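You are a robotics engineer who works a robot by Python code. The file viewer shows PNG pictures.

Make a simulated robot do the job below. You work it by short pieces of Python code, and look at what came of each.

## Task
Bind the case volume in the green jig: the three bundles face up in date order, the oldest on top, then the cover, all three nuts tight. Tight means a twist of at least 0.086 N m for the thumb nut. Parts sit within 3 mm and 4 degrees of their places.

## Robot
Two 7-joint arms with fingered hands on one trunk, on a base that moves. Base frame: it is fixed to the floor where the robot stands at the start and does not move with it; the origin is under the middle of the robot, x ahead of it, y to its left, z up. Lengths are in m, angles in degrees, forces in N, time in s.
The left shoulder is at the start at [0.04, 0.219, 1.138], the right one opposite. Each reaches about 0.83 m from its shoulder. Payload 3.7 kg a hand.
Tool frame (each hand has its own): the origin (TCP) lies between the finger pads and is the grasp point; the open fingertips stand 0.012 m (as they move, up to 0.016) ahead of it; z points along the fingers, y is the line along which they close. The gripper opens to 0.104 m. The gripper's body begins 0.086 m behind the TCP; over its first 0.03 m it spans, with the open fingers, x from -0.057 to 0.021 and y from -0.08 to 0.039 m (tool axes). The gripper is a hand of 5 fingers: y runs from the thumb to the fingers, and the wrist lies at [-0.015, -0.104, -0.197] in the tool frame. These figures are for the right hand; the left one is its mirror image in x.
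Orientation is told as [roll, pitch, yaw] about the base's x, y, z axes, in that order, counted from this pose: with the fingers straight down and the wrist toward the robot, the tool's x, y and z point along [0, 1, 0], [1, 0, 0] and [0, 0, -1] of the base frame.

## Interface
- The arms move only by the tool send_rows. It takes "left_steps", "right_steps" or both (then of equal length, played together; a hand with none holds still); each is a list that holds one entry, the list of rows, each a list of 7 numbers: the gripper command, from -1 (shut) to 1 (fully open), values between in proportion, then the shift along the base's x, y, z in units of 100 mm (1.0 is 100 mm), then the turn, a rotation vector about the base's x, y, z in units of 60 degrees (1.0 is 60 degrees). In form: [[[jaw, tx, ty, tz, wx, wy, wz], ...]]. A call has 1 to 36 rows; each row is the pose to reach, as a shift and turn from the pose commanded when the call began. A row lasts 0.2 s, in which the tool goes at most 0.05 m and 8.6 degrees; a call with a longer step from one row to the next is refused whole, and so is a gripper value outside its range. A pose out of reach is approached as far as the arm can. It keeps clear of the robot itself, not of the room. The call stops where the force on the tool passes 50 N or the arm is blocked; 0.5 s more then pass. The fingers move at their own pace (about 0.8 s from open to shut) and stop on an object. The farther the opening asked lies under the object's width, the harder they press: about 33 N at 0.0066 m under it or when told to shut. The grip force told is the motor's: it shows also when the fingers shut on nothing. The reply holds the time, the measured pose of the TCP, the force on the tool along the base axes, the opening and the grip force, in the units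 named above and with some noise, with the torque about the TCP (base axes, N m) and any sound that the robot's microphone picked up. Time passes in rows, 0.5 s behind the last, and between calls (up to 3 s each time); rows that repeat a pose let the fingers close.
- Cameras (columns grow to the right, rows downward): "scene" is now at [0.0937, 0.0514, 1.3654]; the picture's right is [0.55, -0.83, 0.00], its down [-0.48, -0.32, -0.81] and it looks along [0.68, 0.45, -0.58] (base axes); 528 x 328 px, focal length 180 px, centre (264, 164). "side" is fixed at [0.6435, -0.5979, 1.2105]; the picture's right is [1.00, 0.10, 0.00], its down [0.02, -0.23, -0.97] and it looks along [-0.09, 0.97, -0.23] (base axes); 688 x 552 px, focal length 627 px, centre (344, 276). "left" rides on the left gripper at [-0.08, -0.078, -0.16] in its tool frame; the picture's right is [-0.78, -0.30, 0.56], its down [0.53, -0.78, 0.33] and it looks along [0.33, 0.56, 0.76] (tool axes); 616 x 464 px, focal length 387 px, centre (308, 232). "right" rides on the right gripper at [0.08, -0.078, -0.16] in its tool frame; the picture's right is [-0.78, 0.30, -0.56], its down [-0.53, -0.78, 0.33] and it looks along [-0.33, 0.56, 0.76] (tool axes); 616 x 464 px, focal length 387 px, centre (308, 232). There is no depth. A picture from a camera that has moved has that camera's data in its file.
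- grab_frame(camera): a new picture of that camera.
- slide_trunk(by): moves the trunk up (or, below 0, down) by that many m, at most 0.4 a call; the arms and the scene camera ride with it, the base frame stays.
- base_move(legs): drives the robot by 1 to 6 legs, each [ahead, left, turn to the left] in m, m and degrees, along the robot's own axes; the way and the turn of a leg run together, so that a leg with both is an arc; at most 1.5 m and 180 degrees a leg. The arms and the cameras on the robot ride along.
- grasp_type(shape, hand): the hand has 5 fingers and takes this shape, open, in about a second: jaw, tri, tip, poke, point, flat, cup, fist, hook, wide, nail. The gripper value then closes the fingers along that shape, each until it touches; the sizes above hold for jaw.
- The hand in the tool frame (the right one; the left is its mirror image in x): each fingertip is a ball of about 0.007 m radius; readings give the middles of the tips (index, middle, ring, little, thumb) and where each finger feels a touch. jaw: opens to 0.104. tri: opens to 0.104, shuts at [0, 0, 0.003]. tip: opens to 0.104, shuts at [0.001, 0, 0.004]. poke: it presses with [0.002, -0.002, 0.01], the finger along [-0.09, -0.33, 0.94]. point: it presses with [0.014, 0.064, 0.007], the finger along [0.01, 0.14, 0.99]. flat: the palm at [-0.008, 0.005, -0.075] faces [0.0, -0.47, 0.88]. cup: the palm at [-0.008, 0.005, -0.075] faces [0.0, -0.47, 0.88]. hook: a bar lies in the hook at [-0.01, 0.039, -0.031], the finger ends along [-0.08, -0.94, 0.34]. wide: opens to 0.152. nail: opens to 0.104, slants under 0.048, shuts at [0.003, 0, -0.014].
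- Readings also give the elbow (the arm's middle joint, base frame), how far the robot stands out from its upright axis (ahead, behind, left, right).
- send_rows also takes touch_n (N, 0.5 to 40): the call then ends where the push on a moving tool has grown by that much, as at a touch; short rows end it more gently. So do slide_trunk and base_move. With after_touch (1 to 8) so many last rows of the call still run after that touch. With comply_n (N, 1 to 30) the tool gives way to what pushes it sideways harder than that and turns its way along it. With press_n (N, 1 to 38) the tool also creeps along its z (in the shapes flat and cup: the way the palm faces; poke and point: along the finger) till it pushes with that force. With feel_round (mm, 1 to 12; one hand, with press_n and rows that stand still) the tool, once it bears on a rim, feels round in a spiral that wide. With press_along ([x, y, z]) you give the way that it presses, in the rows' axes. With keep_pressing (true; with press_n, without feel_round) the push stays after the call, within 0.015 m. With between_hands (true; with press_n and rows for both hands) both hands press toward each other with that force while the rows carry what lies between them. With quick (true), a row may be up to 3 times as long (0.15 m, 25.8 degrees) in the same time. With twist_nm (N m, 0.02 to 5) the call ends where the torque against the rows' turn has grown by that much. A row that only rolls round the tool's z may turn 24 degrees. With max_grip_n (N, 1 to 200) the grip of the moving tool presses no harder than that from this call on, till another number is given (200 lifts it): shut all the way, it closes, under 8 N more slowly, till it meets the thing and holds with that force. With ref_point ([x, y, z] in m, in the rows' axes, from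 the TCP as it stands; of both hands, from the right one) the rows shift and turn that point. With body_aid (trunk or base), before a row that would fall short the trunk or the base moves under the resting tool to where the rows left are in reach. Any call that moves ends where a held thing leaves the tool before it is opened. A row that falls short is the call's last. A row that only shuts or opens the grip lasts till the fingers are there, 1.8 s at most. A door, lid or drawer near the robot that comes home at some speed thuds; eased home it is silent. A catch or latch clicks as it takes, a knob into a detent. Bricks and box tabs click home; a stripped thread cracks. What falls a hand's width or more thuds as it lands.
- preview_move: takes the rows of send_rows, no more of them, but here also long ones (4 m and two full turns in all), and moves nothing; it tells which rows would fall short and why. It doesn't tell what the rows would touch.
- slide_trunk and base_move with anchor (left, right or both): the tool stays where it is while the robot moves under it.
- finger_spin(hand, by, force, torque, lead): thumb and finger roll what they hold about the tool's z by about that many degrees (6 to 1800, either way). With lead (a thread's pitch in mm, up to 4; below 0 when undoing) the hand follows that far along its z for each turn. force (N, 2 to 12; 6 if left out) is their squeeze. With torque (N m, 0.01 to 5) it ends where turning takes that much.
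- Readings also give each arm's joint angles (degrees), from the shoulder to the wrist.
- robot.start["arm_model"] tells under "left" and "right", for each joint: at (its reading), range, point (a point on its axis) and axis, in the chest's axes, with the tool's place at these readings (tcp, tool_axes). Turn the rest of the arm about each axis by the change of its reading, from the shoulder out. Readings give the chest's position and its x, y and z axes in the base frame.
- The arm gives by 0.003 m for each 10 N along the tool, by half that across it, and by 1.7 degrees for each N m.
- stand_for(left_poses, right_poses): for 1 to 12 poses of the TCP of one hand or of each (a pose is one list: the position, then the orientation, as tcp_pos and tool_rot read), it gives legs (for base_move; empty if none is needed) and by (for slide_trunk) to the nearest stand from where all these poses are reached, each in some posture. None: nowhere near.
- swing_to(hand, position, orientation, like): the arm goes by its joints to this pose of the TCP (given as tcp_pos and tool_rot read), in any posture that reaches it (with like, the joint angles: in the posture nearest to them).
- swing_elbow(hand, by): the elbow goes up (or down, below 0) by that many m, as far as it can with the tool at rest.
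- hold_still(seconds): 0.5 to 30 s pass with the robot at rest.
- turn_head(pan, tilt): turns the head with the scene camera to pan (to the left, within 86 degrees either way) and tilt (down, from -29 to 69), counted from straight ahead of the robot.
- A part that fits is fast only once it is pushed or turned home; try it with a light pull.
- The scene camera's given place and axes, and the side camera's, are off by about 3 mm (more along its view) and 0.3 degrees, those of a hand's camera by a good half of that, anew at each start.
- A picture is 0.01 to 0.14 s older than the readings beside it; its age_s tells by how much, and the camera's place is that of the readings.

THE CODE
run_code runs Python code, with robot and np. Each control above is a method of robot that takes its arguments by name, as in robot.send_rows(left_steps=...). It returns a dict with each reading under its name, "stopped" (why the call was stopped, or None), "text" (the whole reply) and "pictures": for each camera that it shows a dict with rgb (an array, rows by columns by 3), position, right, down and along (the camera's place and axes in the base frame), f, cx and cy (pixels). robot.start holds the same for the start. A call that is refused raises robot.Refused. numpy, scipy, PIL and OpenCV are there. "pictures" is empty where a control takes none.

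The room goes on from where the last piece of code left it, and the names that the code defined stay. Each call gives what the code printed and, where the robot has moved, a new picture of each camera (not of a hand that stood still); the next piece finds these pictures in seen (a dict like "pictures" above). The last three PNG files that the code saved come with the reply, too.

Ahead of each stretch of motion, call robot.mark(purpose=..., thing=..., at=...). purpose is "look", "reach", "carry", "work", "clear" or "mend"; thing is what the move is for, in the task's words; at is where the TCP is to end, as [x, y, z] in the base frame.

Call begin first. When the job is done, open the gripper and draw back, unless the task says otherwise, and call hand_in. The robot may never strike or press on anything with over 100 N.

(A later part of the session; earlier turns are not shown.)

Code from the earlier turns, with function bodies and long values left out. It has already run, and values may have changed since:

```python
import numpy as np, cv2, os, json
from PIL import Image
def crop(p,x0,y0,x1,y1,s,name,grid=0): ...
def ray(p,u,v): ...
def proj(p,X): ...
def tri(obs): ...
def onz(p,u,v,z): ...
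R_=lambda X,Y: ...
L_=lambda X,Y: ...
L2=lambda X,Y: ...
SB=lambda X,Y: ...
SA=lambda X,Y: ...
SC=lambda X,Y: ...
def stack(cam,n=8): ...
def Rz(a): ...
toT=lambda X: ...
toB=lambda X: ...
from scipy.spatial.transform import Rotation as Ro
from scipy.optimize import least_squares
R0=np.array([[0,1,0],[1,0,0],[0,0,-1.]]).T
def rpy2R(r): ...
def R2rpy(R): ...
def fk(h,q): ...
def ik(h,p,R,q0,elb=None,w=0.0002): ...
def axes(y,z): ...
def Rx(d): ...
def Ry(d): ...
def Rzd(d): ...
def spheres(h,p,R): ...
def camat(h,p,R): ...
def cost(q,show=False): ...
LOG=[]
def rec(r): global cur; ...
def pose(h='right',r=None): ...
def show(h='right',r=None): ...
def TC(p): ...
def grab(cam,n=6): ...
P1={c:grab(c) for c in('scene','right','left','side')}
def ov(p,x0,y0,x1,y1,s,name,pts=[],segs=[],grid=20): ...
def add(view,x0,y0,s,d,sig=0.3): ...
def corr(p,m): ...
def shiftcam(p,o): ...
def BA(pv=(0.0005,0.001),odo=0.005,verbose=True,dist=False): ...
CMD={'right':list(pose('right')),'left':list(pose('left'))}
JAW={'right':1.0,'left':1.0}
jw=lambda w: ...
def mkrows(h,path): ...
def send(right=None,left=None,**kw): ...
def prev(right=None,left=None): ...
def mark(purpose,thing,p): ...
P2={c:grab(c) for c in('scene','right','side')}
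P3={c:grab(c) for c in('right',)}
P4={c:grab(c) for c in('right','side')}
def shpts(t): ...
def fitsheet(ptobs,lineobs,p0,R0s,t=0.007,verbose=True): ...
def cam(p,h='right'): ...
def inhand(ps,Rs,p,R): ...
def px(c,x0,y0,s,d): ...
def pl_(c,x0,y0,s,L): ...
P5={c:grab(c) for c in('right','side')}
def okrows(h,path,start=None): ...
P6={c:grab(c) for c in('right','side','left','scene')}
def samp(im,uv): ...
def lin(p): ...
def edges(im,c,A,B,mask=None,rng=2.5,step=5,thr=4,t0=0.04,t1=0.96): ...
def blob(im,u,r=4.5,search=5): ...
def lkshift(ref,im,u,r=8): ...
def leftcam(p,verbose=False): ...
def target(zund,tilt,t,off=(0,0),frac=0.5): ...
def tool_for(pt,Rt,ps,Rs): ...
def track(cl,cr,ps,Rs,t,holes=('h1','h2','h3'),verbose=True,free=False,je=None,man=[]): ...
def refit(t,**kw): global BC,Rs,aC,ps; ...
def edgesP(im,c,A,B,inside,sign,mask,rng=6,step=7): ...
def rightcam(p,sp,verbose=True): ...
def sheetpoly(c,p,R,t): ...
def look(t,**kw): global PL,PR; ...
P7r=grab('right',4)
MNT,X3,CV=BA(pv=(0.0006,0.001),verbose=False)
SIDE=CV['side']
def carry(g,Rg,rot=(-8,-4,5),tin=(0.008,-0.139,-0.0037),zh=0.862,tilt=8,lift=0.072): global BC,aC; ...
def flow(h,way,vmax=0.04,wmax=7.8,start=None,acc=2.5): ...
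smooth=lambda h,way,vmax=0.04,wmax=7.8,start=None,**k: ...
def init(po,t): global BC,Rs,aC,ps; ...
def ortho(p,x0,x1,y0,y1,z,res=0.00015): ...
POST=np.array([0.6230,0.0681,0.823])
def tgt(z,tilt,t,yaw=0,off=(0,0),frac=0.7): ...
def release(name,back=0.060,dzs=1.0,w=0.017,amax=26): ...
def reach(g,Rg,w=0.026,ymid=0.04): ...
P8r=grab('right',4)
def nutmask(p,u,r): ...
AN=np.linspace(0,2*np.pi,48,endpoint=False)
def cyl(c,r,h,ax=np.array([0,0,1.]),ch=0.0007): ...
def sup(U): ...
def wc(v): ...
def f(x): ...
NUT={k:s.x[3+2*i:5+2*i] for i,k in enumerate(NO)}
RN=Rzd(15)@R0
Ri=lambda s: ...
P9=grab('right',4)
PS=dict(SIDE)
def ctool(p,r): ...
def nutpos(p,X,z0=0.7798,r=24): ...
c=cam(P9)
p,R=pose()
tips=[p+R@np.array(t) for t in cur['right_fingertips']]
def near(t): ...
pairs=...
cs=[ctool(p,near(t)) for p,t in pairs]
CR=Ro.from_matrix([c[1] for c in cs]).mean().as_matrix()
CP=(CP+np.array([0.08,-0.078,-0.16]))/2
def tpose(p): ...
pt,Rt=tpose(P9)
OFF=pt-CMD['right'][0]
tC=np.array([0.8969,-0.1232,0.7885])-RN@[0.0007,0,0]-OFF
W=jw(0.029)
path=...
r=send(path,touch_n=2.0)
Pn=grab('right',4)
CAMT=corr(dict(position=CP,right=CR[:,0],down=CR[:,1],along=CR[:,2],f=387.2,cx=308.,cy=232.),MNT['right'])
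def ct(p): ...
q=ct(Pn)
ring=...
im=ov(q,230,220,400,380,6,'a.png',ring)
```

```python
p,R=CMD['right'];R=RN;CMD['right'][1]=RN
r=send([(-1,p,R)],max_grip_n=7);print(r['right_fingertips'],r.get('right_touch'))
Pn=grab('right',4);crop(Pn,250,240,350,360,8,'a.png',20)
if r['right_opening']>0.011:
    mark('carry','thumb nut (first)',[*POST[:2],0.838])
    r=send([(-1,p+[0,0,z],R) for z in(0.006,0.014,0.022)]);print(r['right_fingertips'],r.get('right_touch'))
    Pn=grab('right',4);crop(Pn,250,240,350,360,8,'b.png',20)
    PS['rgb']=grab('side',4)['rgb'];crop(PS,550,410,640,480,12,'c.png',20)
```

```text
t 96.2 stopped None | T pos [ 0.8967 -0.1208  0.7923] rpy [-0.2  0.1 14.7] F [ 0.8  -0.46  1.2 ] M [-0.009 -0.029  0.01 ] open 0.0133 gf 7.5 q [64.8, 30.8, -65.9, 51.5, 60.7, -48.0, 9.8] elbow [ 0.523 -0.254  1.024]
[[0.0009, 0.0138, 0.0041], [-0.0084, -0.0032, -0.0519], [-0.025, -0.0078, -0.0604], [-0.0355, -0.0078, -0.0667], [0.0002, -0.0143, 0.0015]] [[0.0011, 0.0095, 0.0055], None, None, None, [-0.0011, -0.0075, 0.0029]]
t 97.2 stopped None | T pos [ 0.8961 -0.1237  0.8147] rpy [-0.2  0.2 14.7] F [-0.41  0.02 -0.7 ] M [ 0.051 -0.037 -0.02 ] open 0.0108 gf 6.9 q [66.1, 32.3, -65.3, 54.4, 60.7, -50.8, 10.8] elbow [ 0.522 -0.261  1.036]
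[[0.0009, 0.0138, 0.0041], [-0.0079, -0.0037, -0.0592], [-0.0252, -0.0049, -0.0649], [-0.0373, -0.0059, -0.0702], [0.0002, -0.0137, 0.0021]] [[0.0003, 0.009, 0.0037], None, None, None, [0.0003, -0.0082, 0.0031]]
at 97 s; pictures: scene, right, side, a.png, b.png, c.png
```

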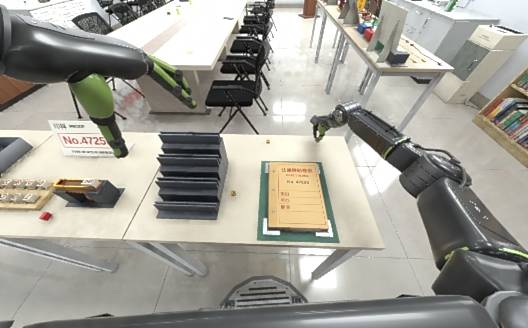

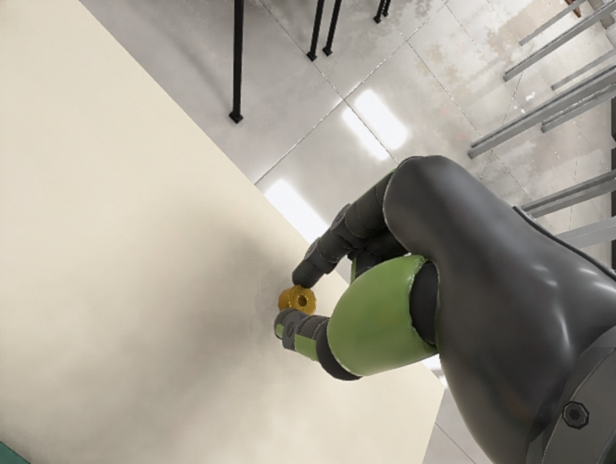

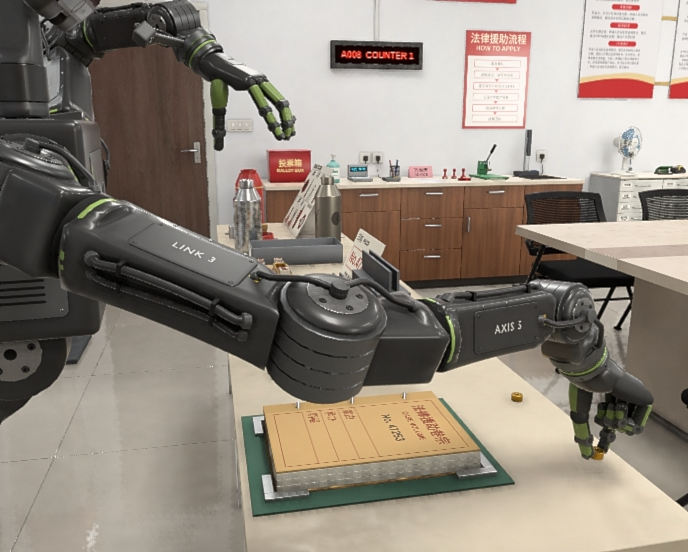

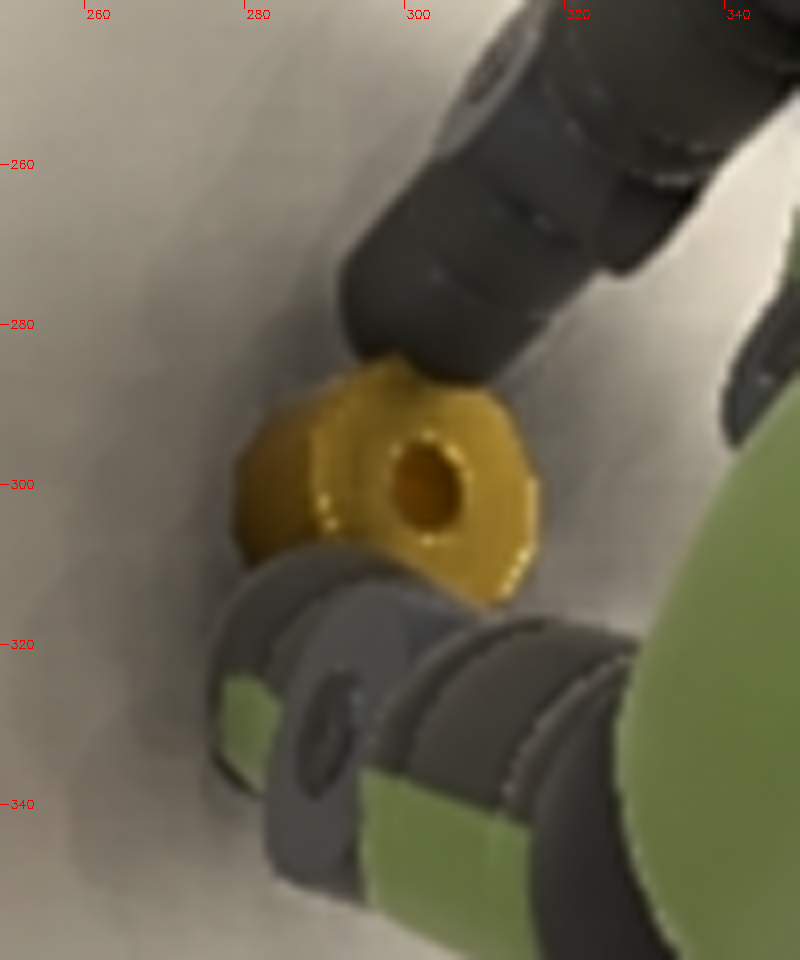

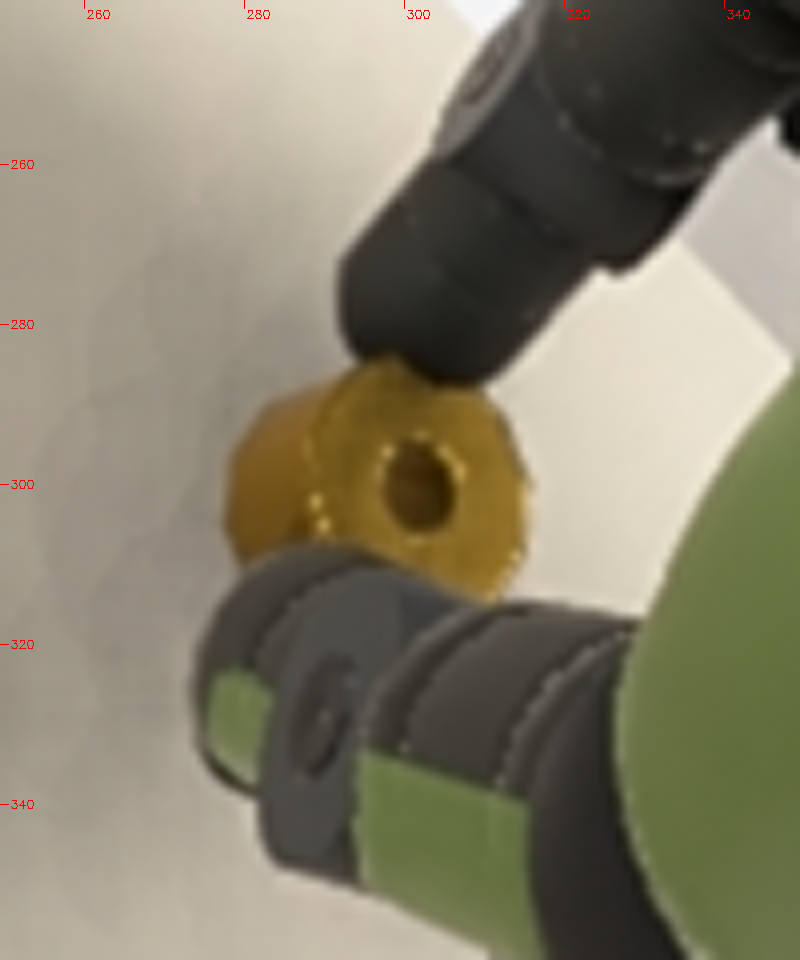

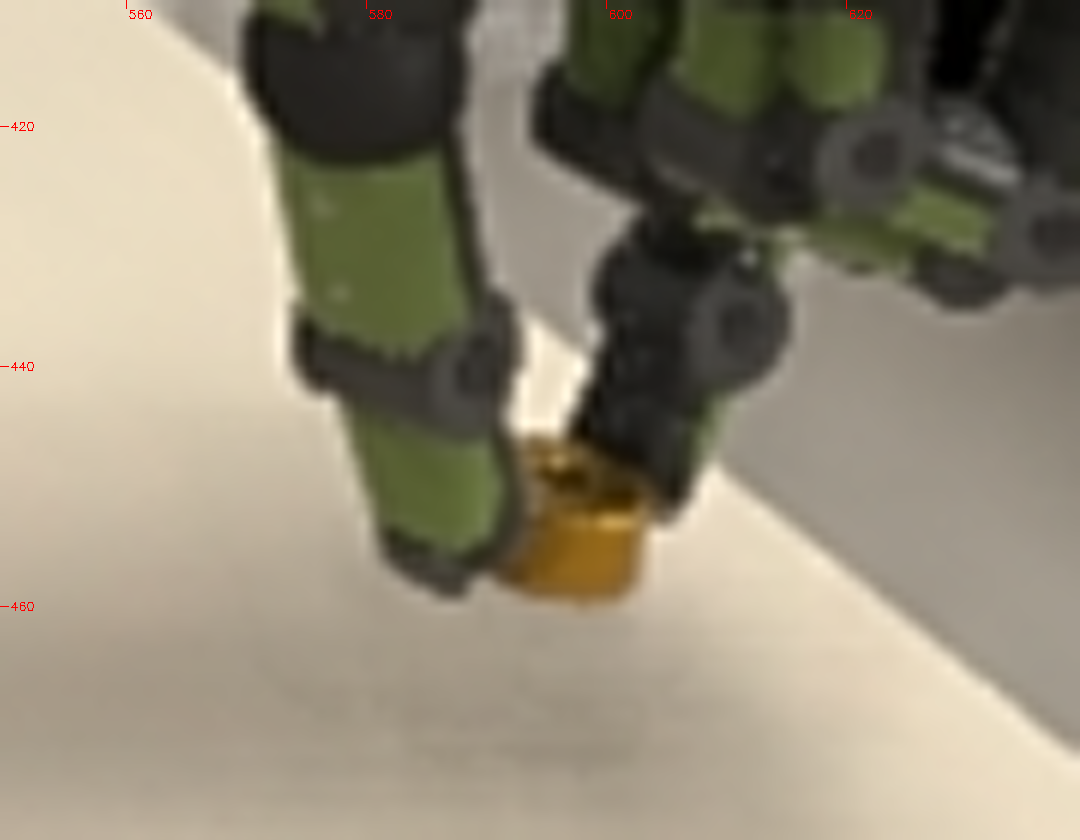

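```python
RP=Rzd(45)@R0
p,R=CMD['right'];hv=np.array([POST[0],POST[1],0.8505])
way=[(-1,np.array([0.865,-0.10,0.853]),Rzd(18)@R0),(-1,np.array([0.72,0.005,0.872]),Rzd(34)@R0),(-1,hv,RP)]
pa=smooth('right',way,vmax=0.036);r=prev(pa)
r=send(pa);print(r['right_fingertips'],r.get('right_touch'))
Pn=grab('right',4);crop(Pn,230,250,340,360,8,'a.png',10)
PL=leftcam(grab('left',6));crop(PL,430,170,560,280,8,'b.png',10)
PS['rgb']=grab('side',4)['rgb'];crop(PS,300,345,410,425,10,'c.png',10)
```

```text
every row is in reach
right fingertips at the last pose, as now bent (base frame): [[0.58, 0.26, 0.847], [0.581, 0.242, 0.91], [0.595, 0.232, 0.916], [0.605, 0.226, 0.921], [0.569, 0.236, 0.848]]
t 100.3 stopped None | T pos [0.6229 0.0672 0.8505] rpy [-0.1  0.2 45. ] F [ 0.29 -0.09  0.6 ] M [0.009 0.029 0.01 ] open 0.0099 gf 7.2 q [58.9, 39.9, -72.4, 120.4, 46.2, -68.6, 37.5] elbow [ 0.49  -0.299  1.011]
[[0.0, 0.0132, 0.0044], [-0.0084, -0.0021, -0.0577], [-0.0254, -0.0034, -0.0654], [-0.0372, -0.0065, -0.0715], [0.0005, -0.0142, 0.003]] [[0.0009, 0.0089, 0.0038], None, None, None, [-0.0006, -0.0076, 0.0027]]
at 100 s; pictures: scene, right, side, a.png, b.png, c.png
```

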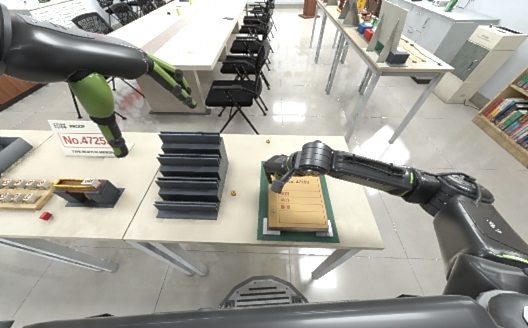

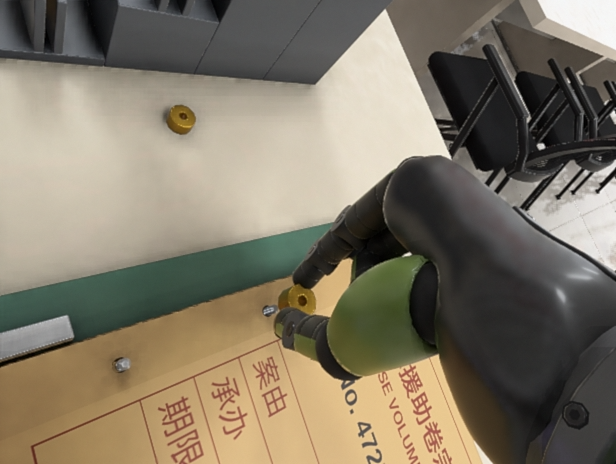

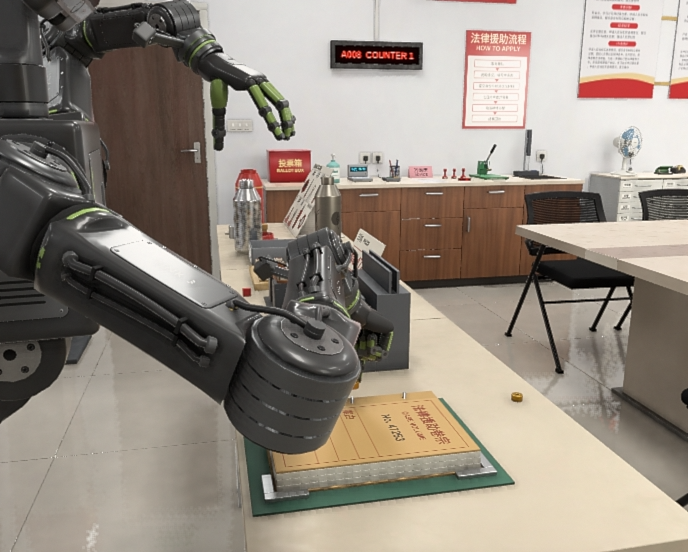

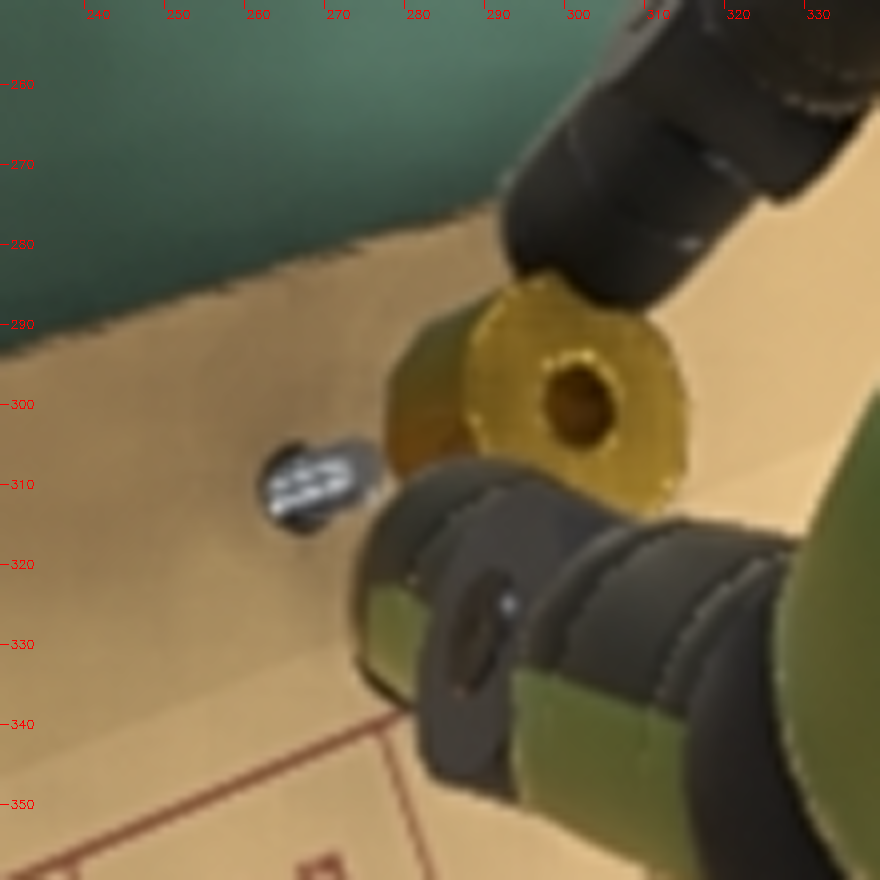

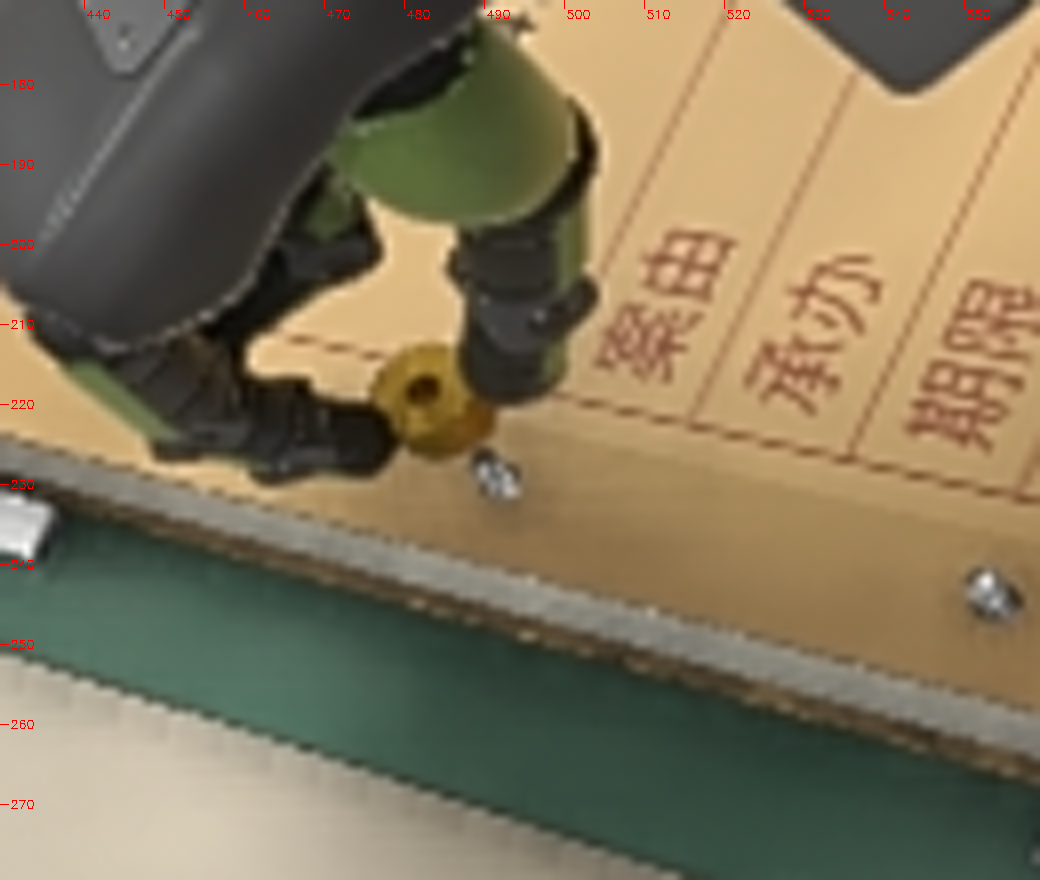

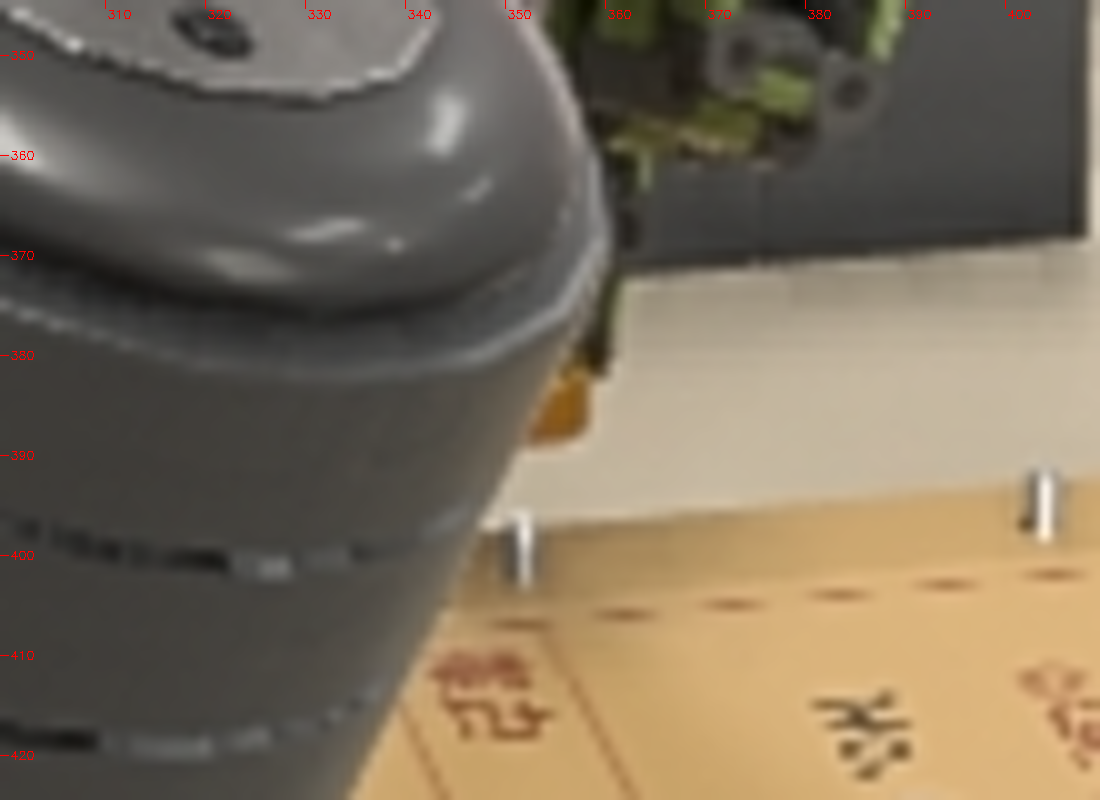

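```python
p,R=pose();zt=(p[2]+tpose(Pn)[0][2]+CMD['right'][0][2])/3;print(zt)
def nutcheck(un,up,ul,post,zt,zn=0.0025):
    R=CMD['right'][1]
    n=onz(CAMT,*un,zn);q=onz(CAMT,*up,zt-0.8222);d1=R@(n-q)
    m=onz(PL,*ul,zt-zn);d2=m-post
    print('nut in tool',n,'post in tool',q,'\nnut minus post, right cam',(d1*1000).round(1),' left cam',(d2*1000).round(1));return n,d1,d2
n,d1,d2=nutcheck((230+580/8,250+404/8),(230+356/8,250+472/8),(430+422/8,170+388/8),POST,zt)
print('tri',tri([(PL,430+422/8,170+388/8),(cam(Pn),230+580/8,250+404/8)]))
ring=[n+[0,0,z]+0.0085*np.array([np.cos(a),np.sin(a),0]) for z in(0,0.01) for a in AN]
ov(ct(Pn),230,250,340,360,8,'a.png',ring)
ring=[np.array([POST[0],POST[1],z])+d2*[1,1,0]+0.0085*np.array([np.cos(a),np.sin(a),0]) for z in(zt-0.0025,zt-0.0125) for a in AN[::2]]
ov(PL,465,200,510,245,20,'b.png',ring+[POST,POST-[0,0,0.011]])
ov(PS,330,365,380,410,20,'c.png',ring+[POST,POST-[0,0,0.011]])
```

```text
0.8504014695417323
nut in tool [-0.0007 -0.0003  0.0025] post in tool [ 0.0011 -0.0009  0.0282] 
nut minus post, right cam [ 1.7 -0.8 25.7]  left cam [ 1.4 -2.5 24.9]
tri (array([0.6221, 0.067 , 0.8503]), [[0.6, 0.5], [2.0, 0.1]])
at 100 s; pictures: a.png, b.png, c.png
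```

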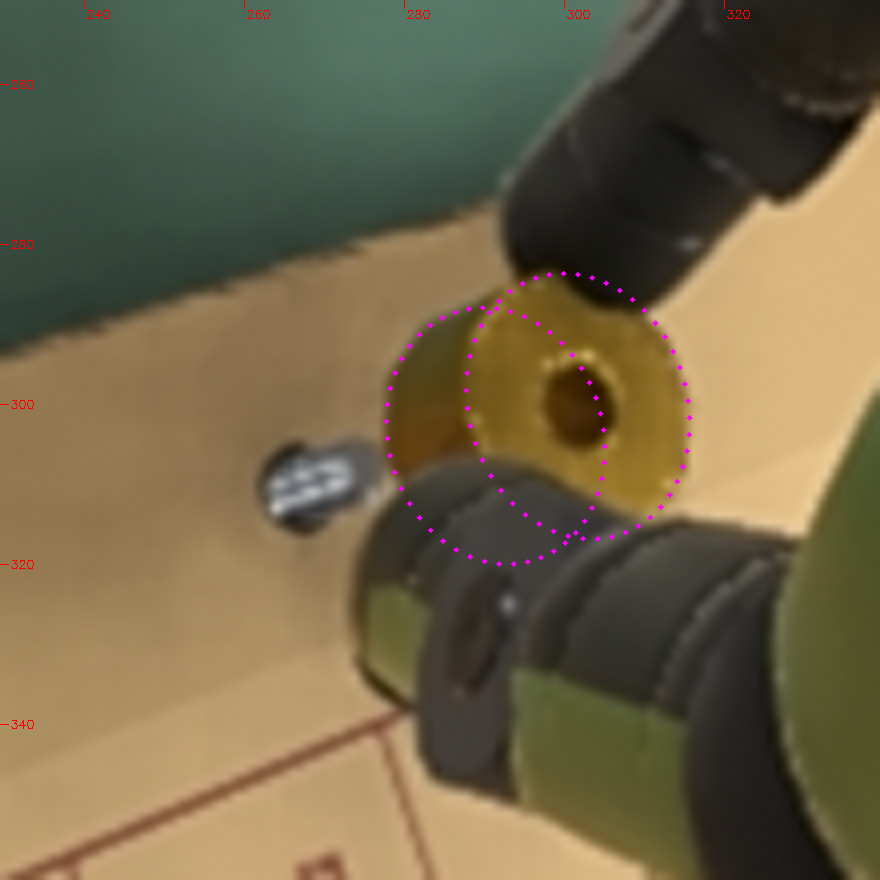

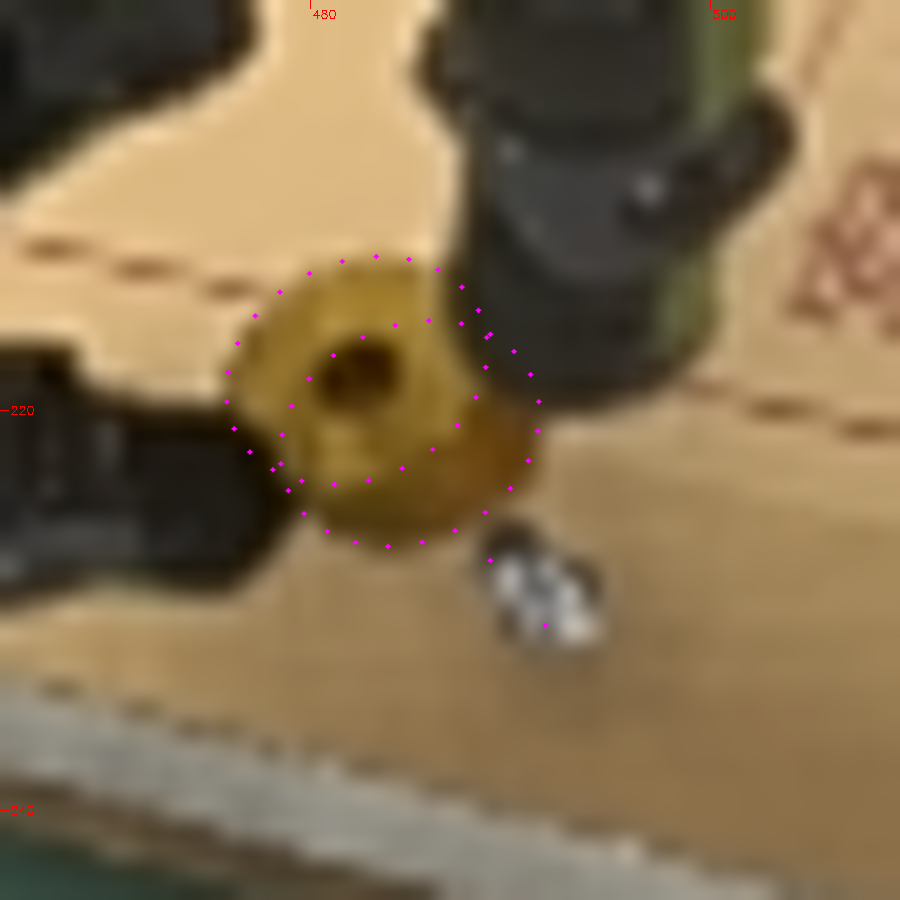

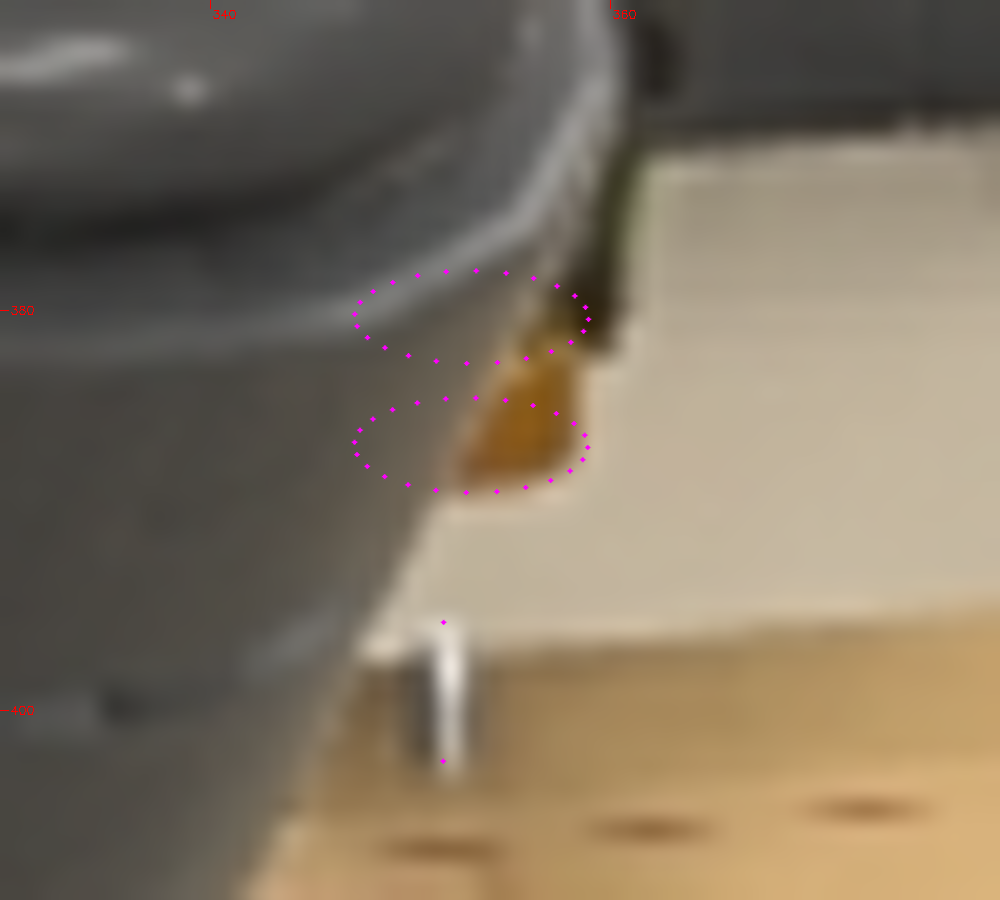

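```python
p,R=CMD['right'];q=p-[0.0015,-0.0009,0]
path=[(-1,np.array([q[0],q[1],z]),R) for z in(0.845,0.840,0.838,0.8365,0.835,0.8335,0.832,0.8305,0.829,0.8275)]
mark('carry','thumb nut (first)',[q[0],q[1],0.833])
r=send(path,touch_n=2.0);print(r['right_fingertips'],r.get('right_touch'),r['text'][-200:])
def nutviews(x=POST[0]):
    global Pn,PL
    Pn=grab('right',4);crop(Pn,250,260,340,350,10,'a.png',10)
    PL=leftcam(grab('left',6));u=proj(PL,[x,POST[1],0.826]).astype(int);crop(PL,u[0]-25,u[1]-25,u[0]+25,u[1]+25,16,'b.png',10)
    PS['rgb']=grab('side',6)['rgb'];u=proj(PS,[x,POST[1],0.826]).astype(int)
    ov(PS,u[0]-25,u[1]-25,u[0]+25,u[1]+20,18,'c.png',[[x+dx,POST[1],z] for dx in(0,0.012) for z in(0.812,0.822,0.832)],grid=10)
nutviews()
```

```text
t 103.0 stopped stopped in row 10 (right hand): the force on the tool changed by as much as was asked; the commanded pose now lies on the row's line, as far along as the tool got | T pos [0.6215 0.0673 0.8303] rpy [ 0.   0.2 45. ] F [ 0.69  0.52 -0.5 ] M [ 0.003  0.01  -0.01 ] open 0.0119 gf 6.9 q [56.4, 39.7, -73.5, 119.2, 43.2, -66.5, 37.4] elbow [ 0.486 -0.297  1.002]
[[0.0016, 0.0123, 0.0041], [-0.0084, -0.0021, -0.0577], [-0.0254, -0.0034, -0.0654], [-0.0372, -0.0065, -0.0715], [-0.0001, -0.0141, 0.0034]] [[0.0012, 0.0092, 0.0043], None, None, None, [0.0002, -0.0079, 0.0028]] 8, 1.0]]
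head pan, tilt: [-3.1, 50.0]
stopped in row 10 (right hand): the force on the tool changed by as much as was asked; the commanded pose now lies on the row's line, as far along as the tool got
at 103 s; pictures: scene, right, side, a.png, b.png, c.png
```

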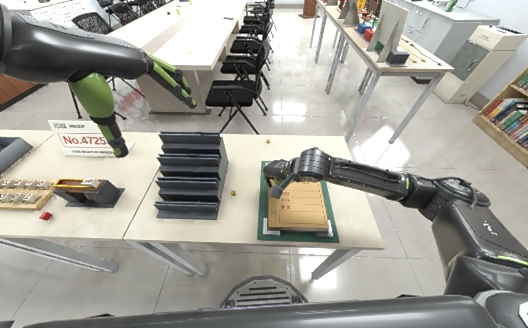

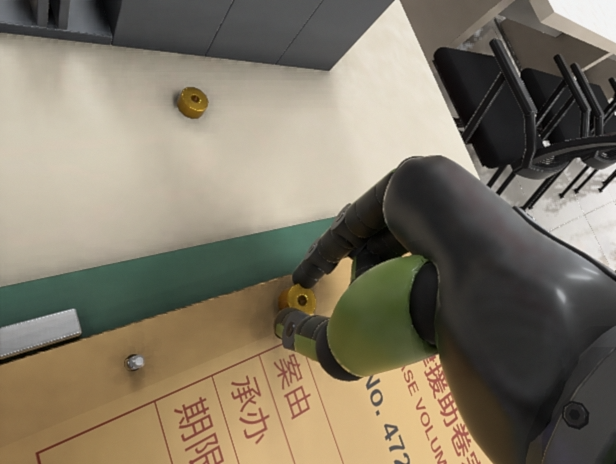

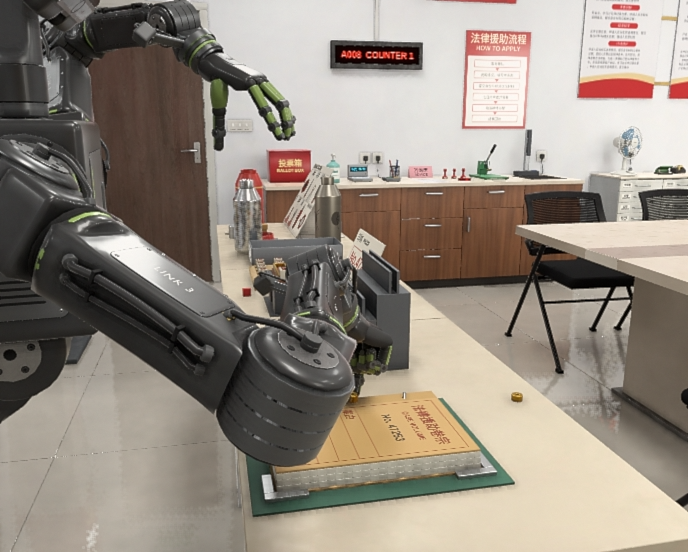

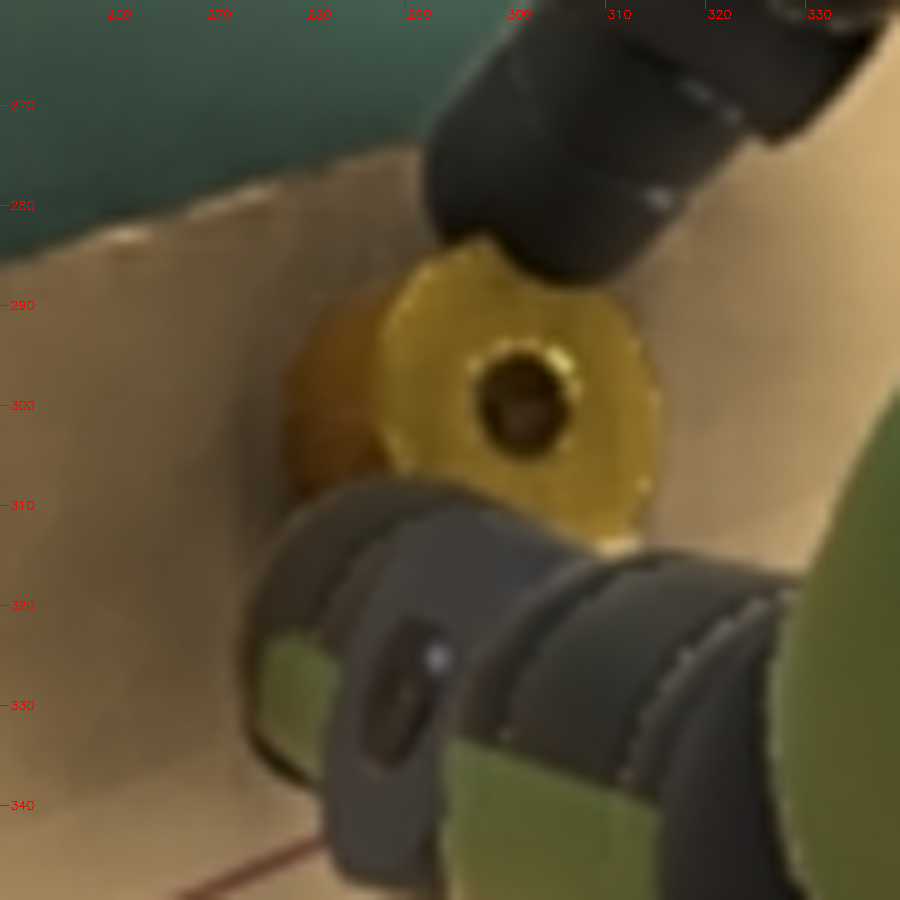

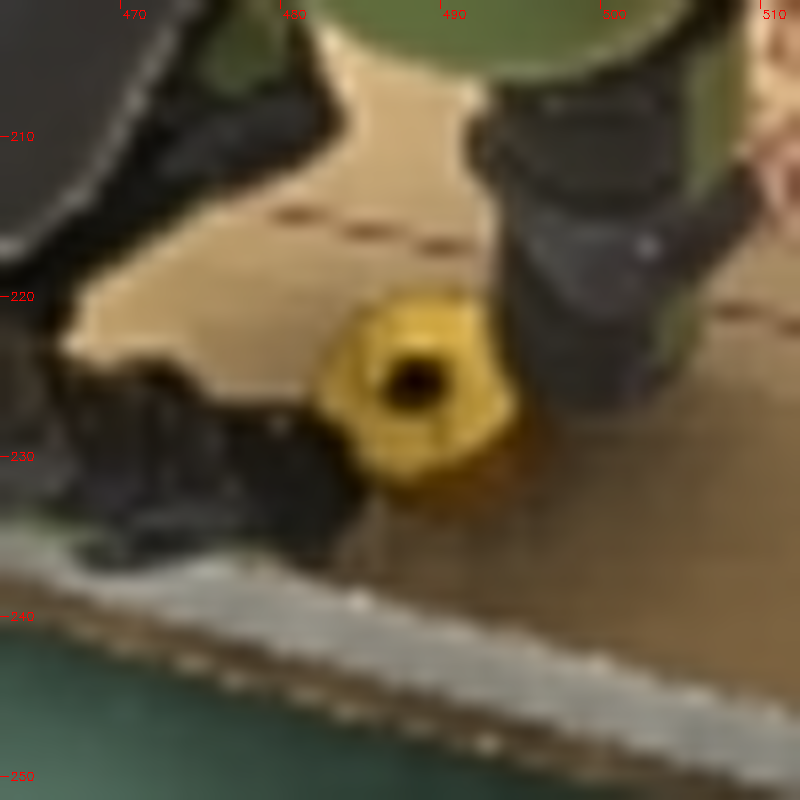

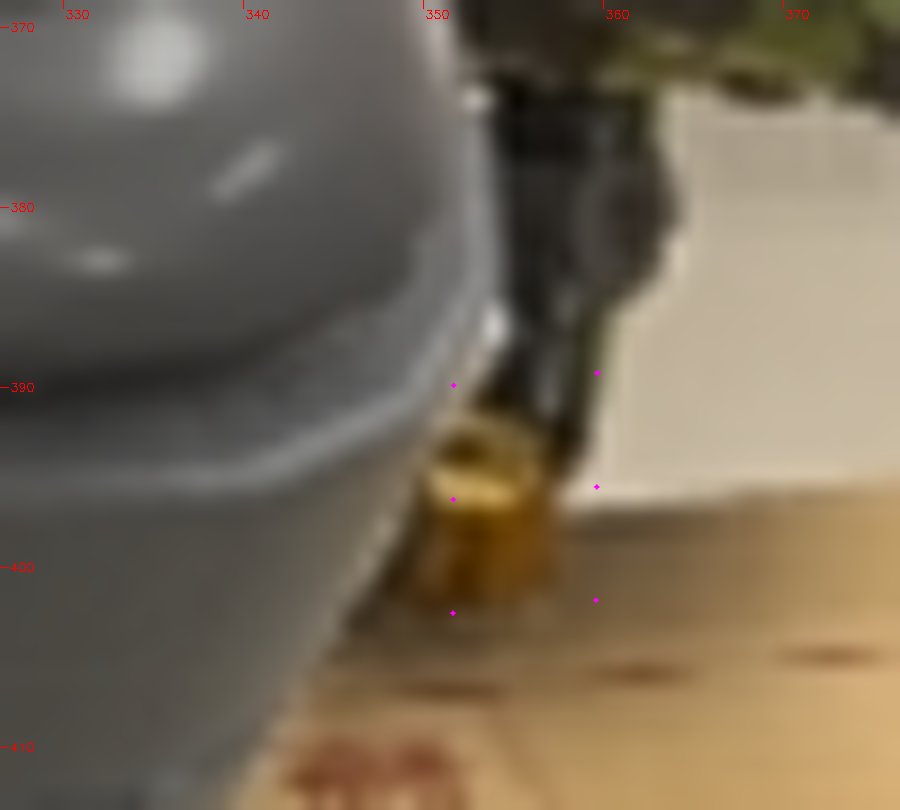

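```python
def nutz(x,un,ul):
    o,d=ray(PL,*ul);P_=np.array([x,POST[1]]);t=((P_-o[:2])@d[:2])/(d[:2]@d[:2]);print('left cam: top z',(o+d*t)[2].round(4))
nutz(POST[0],None,(464+413/16,202+382/16))
mark('work','thumb nut (first)',[*POST[:2],0.825])
r=rec(robot.finger_spin(hand='right',by=360,force=6,torque=0.11,lead=2.0));show()
t=r['text'];print(t[t.find('right_opening'):t.find('right_joint')]);print(t[t.find('head pan'):])
nutviews()
```

```text
left cam: top z 0.827
t 119.6 stopped None | T pos [0.6211 0.0666 0.8286] rpy [ 0.   0.2 45. ] F [-0.32 -0.01  0.3 ] M [ 0.051 -0.037  0.   ] open 0.021 gf 0.0 q [56.2, 39.8, -73.6, 119.1, 43.1, -66.3, 37.4] elbow [ 0.481 -0.301  1.002]
right_opening: 0.021
right_gripper_force: 0.0
right_shape: tip
right_fingertips: [[0.005, 0.0165, 0.004], [-0.0078, -0.0021, -0.0507], [-0.0248, -0.0049, -0.0599], [-0.0367, -0.0068, -0.0661], [-0.0037, -0.0168, 0.0031]]

head pan, tilt: [-3.1, 50.0]
fingers rolled: 362.0
strokes: 8
at 120 s; pictures: scene, right, side, a.png, b.png, c.png
```

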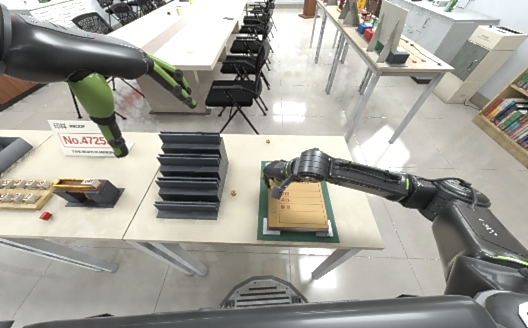

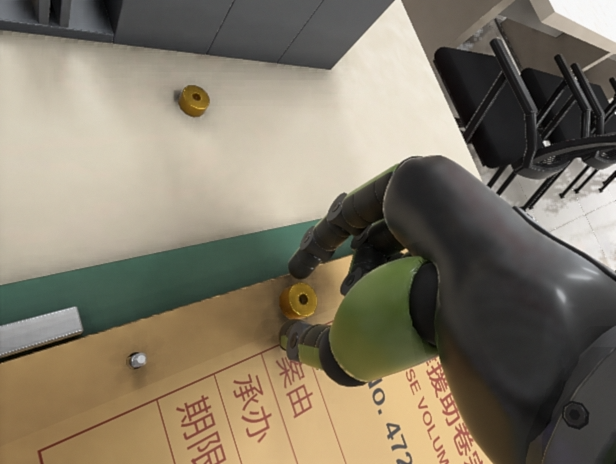

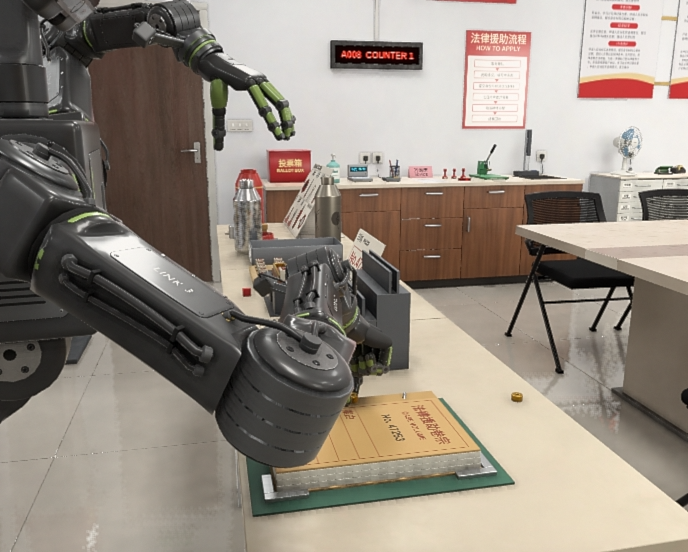

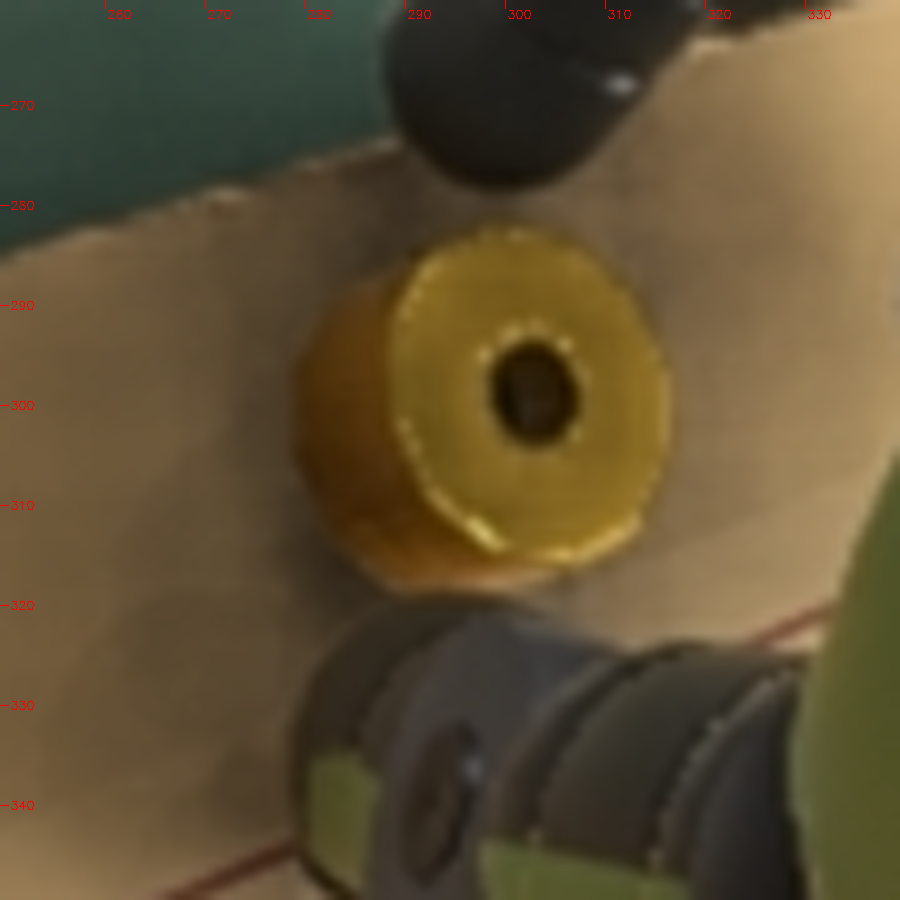

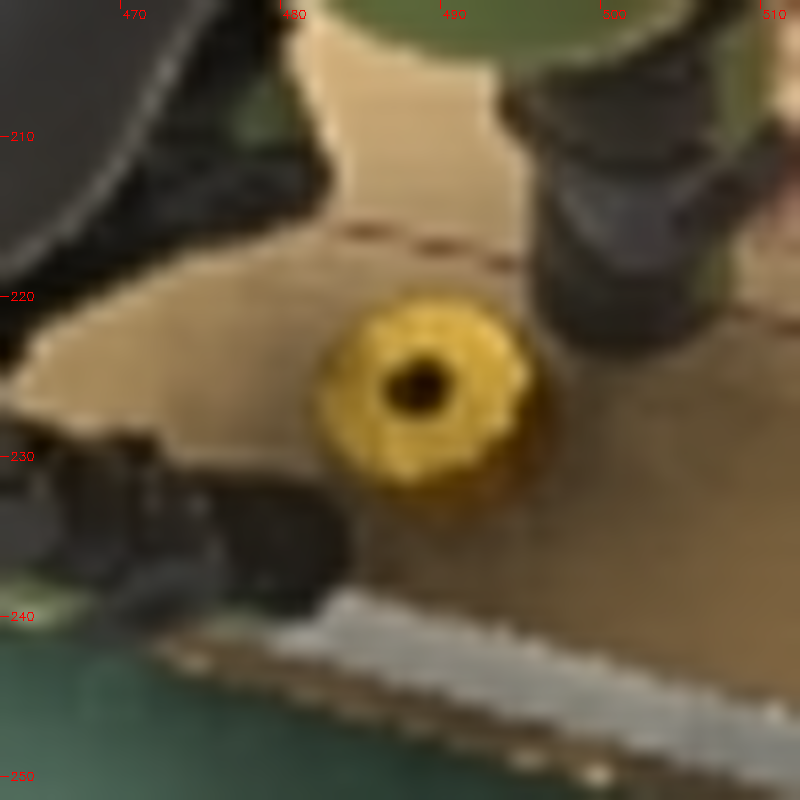

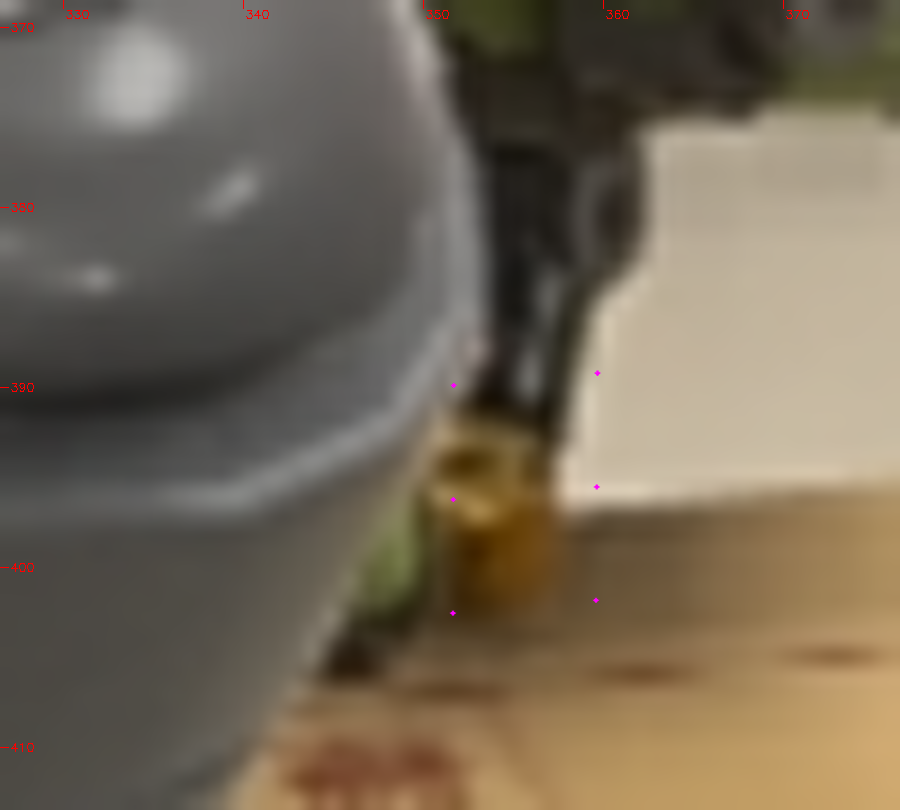

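```python
def spin(**kw):
    r=rec(robot.finger_spin(hand='right',**kw));show();t=r['text']
    print(t[t.find('right_opening'):t.find('right_joint')]);print(t[t.find('head pan'):]);CMD['right']=list(pose());JAW['right']=jw(r['right_opening']);return r
r=spin(by=1300,force=7,torque=0.11,lead=0.9)
nutviews()
```

```text
t 210.7 stopped None | T pos [0.631  0.0586 0.8258] rpy [ 1.1 -0.3 19. ] F [0.11 1.01 5.3 ] M [-0.028  0.113 -0.02 ] open 0.0412 gf 0.2 q [50.2, 34.7, -69.2, 121.1, 27.7, -83.4, 61.7] elbow [ 0.482 -0.275  0.969]
right_opening: 0.0412
right_gripper_force: 0.2
right_shape: tip
right_fingertips: [[-0.0002, 0.0302, 0.0041], [-0.0088, -0.0034, -0.0477], [-0.0249, -0.0069, -0.0556], [-0.0349, -0.0075, -0.0615], [0.0001, -0.0282, 0.0024]]
right_touch: [[0.0032, 0.0326, 0.0115], -, -, -, [0.004, -0.0313, 0.0123]]

head pan, tilt: [-3.1, 50.0]
fingers rolled: 1060.0
strokes: 24
at 211 s; pictures: scene, right, side, a.png, b.png, c.png
```

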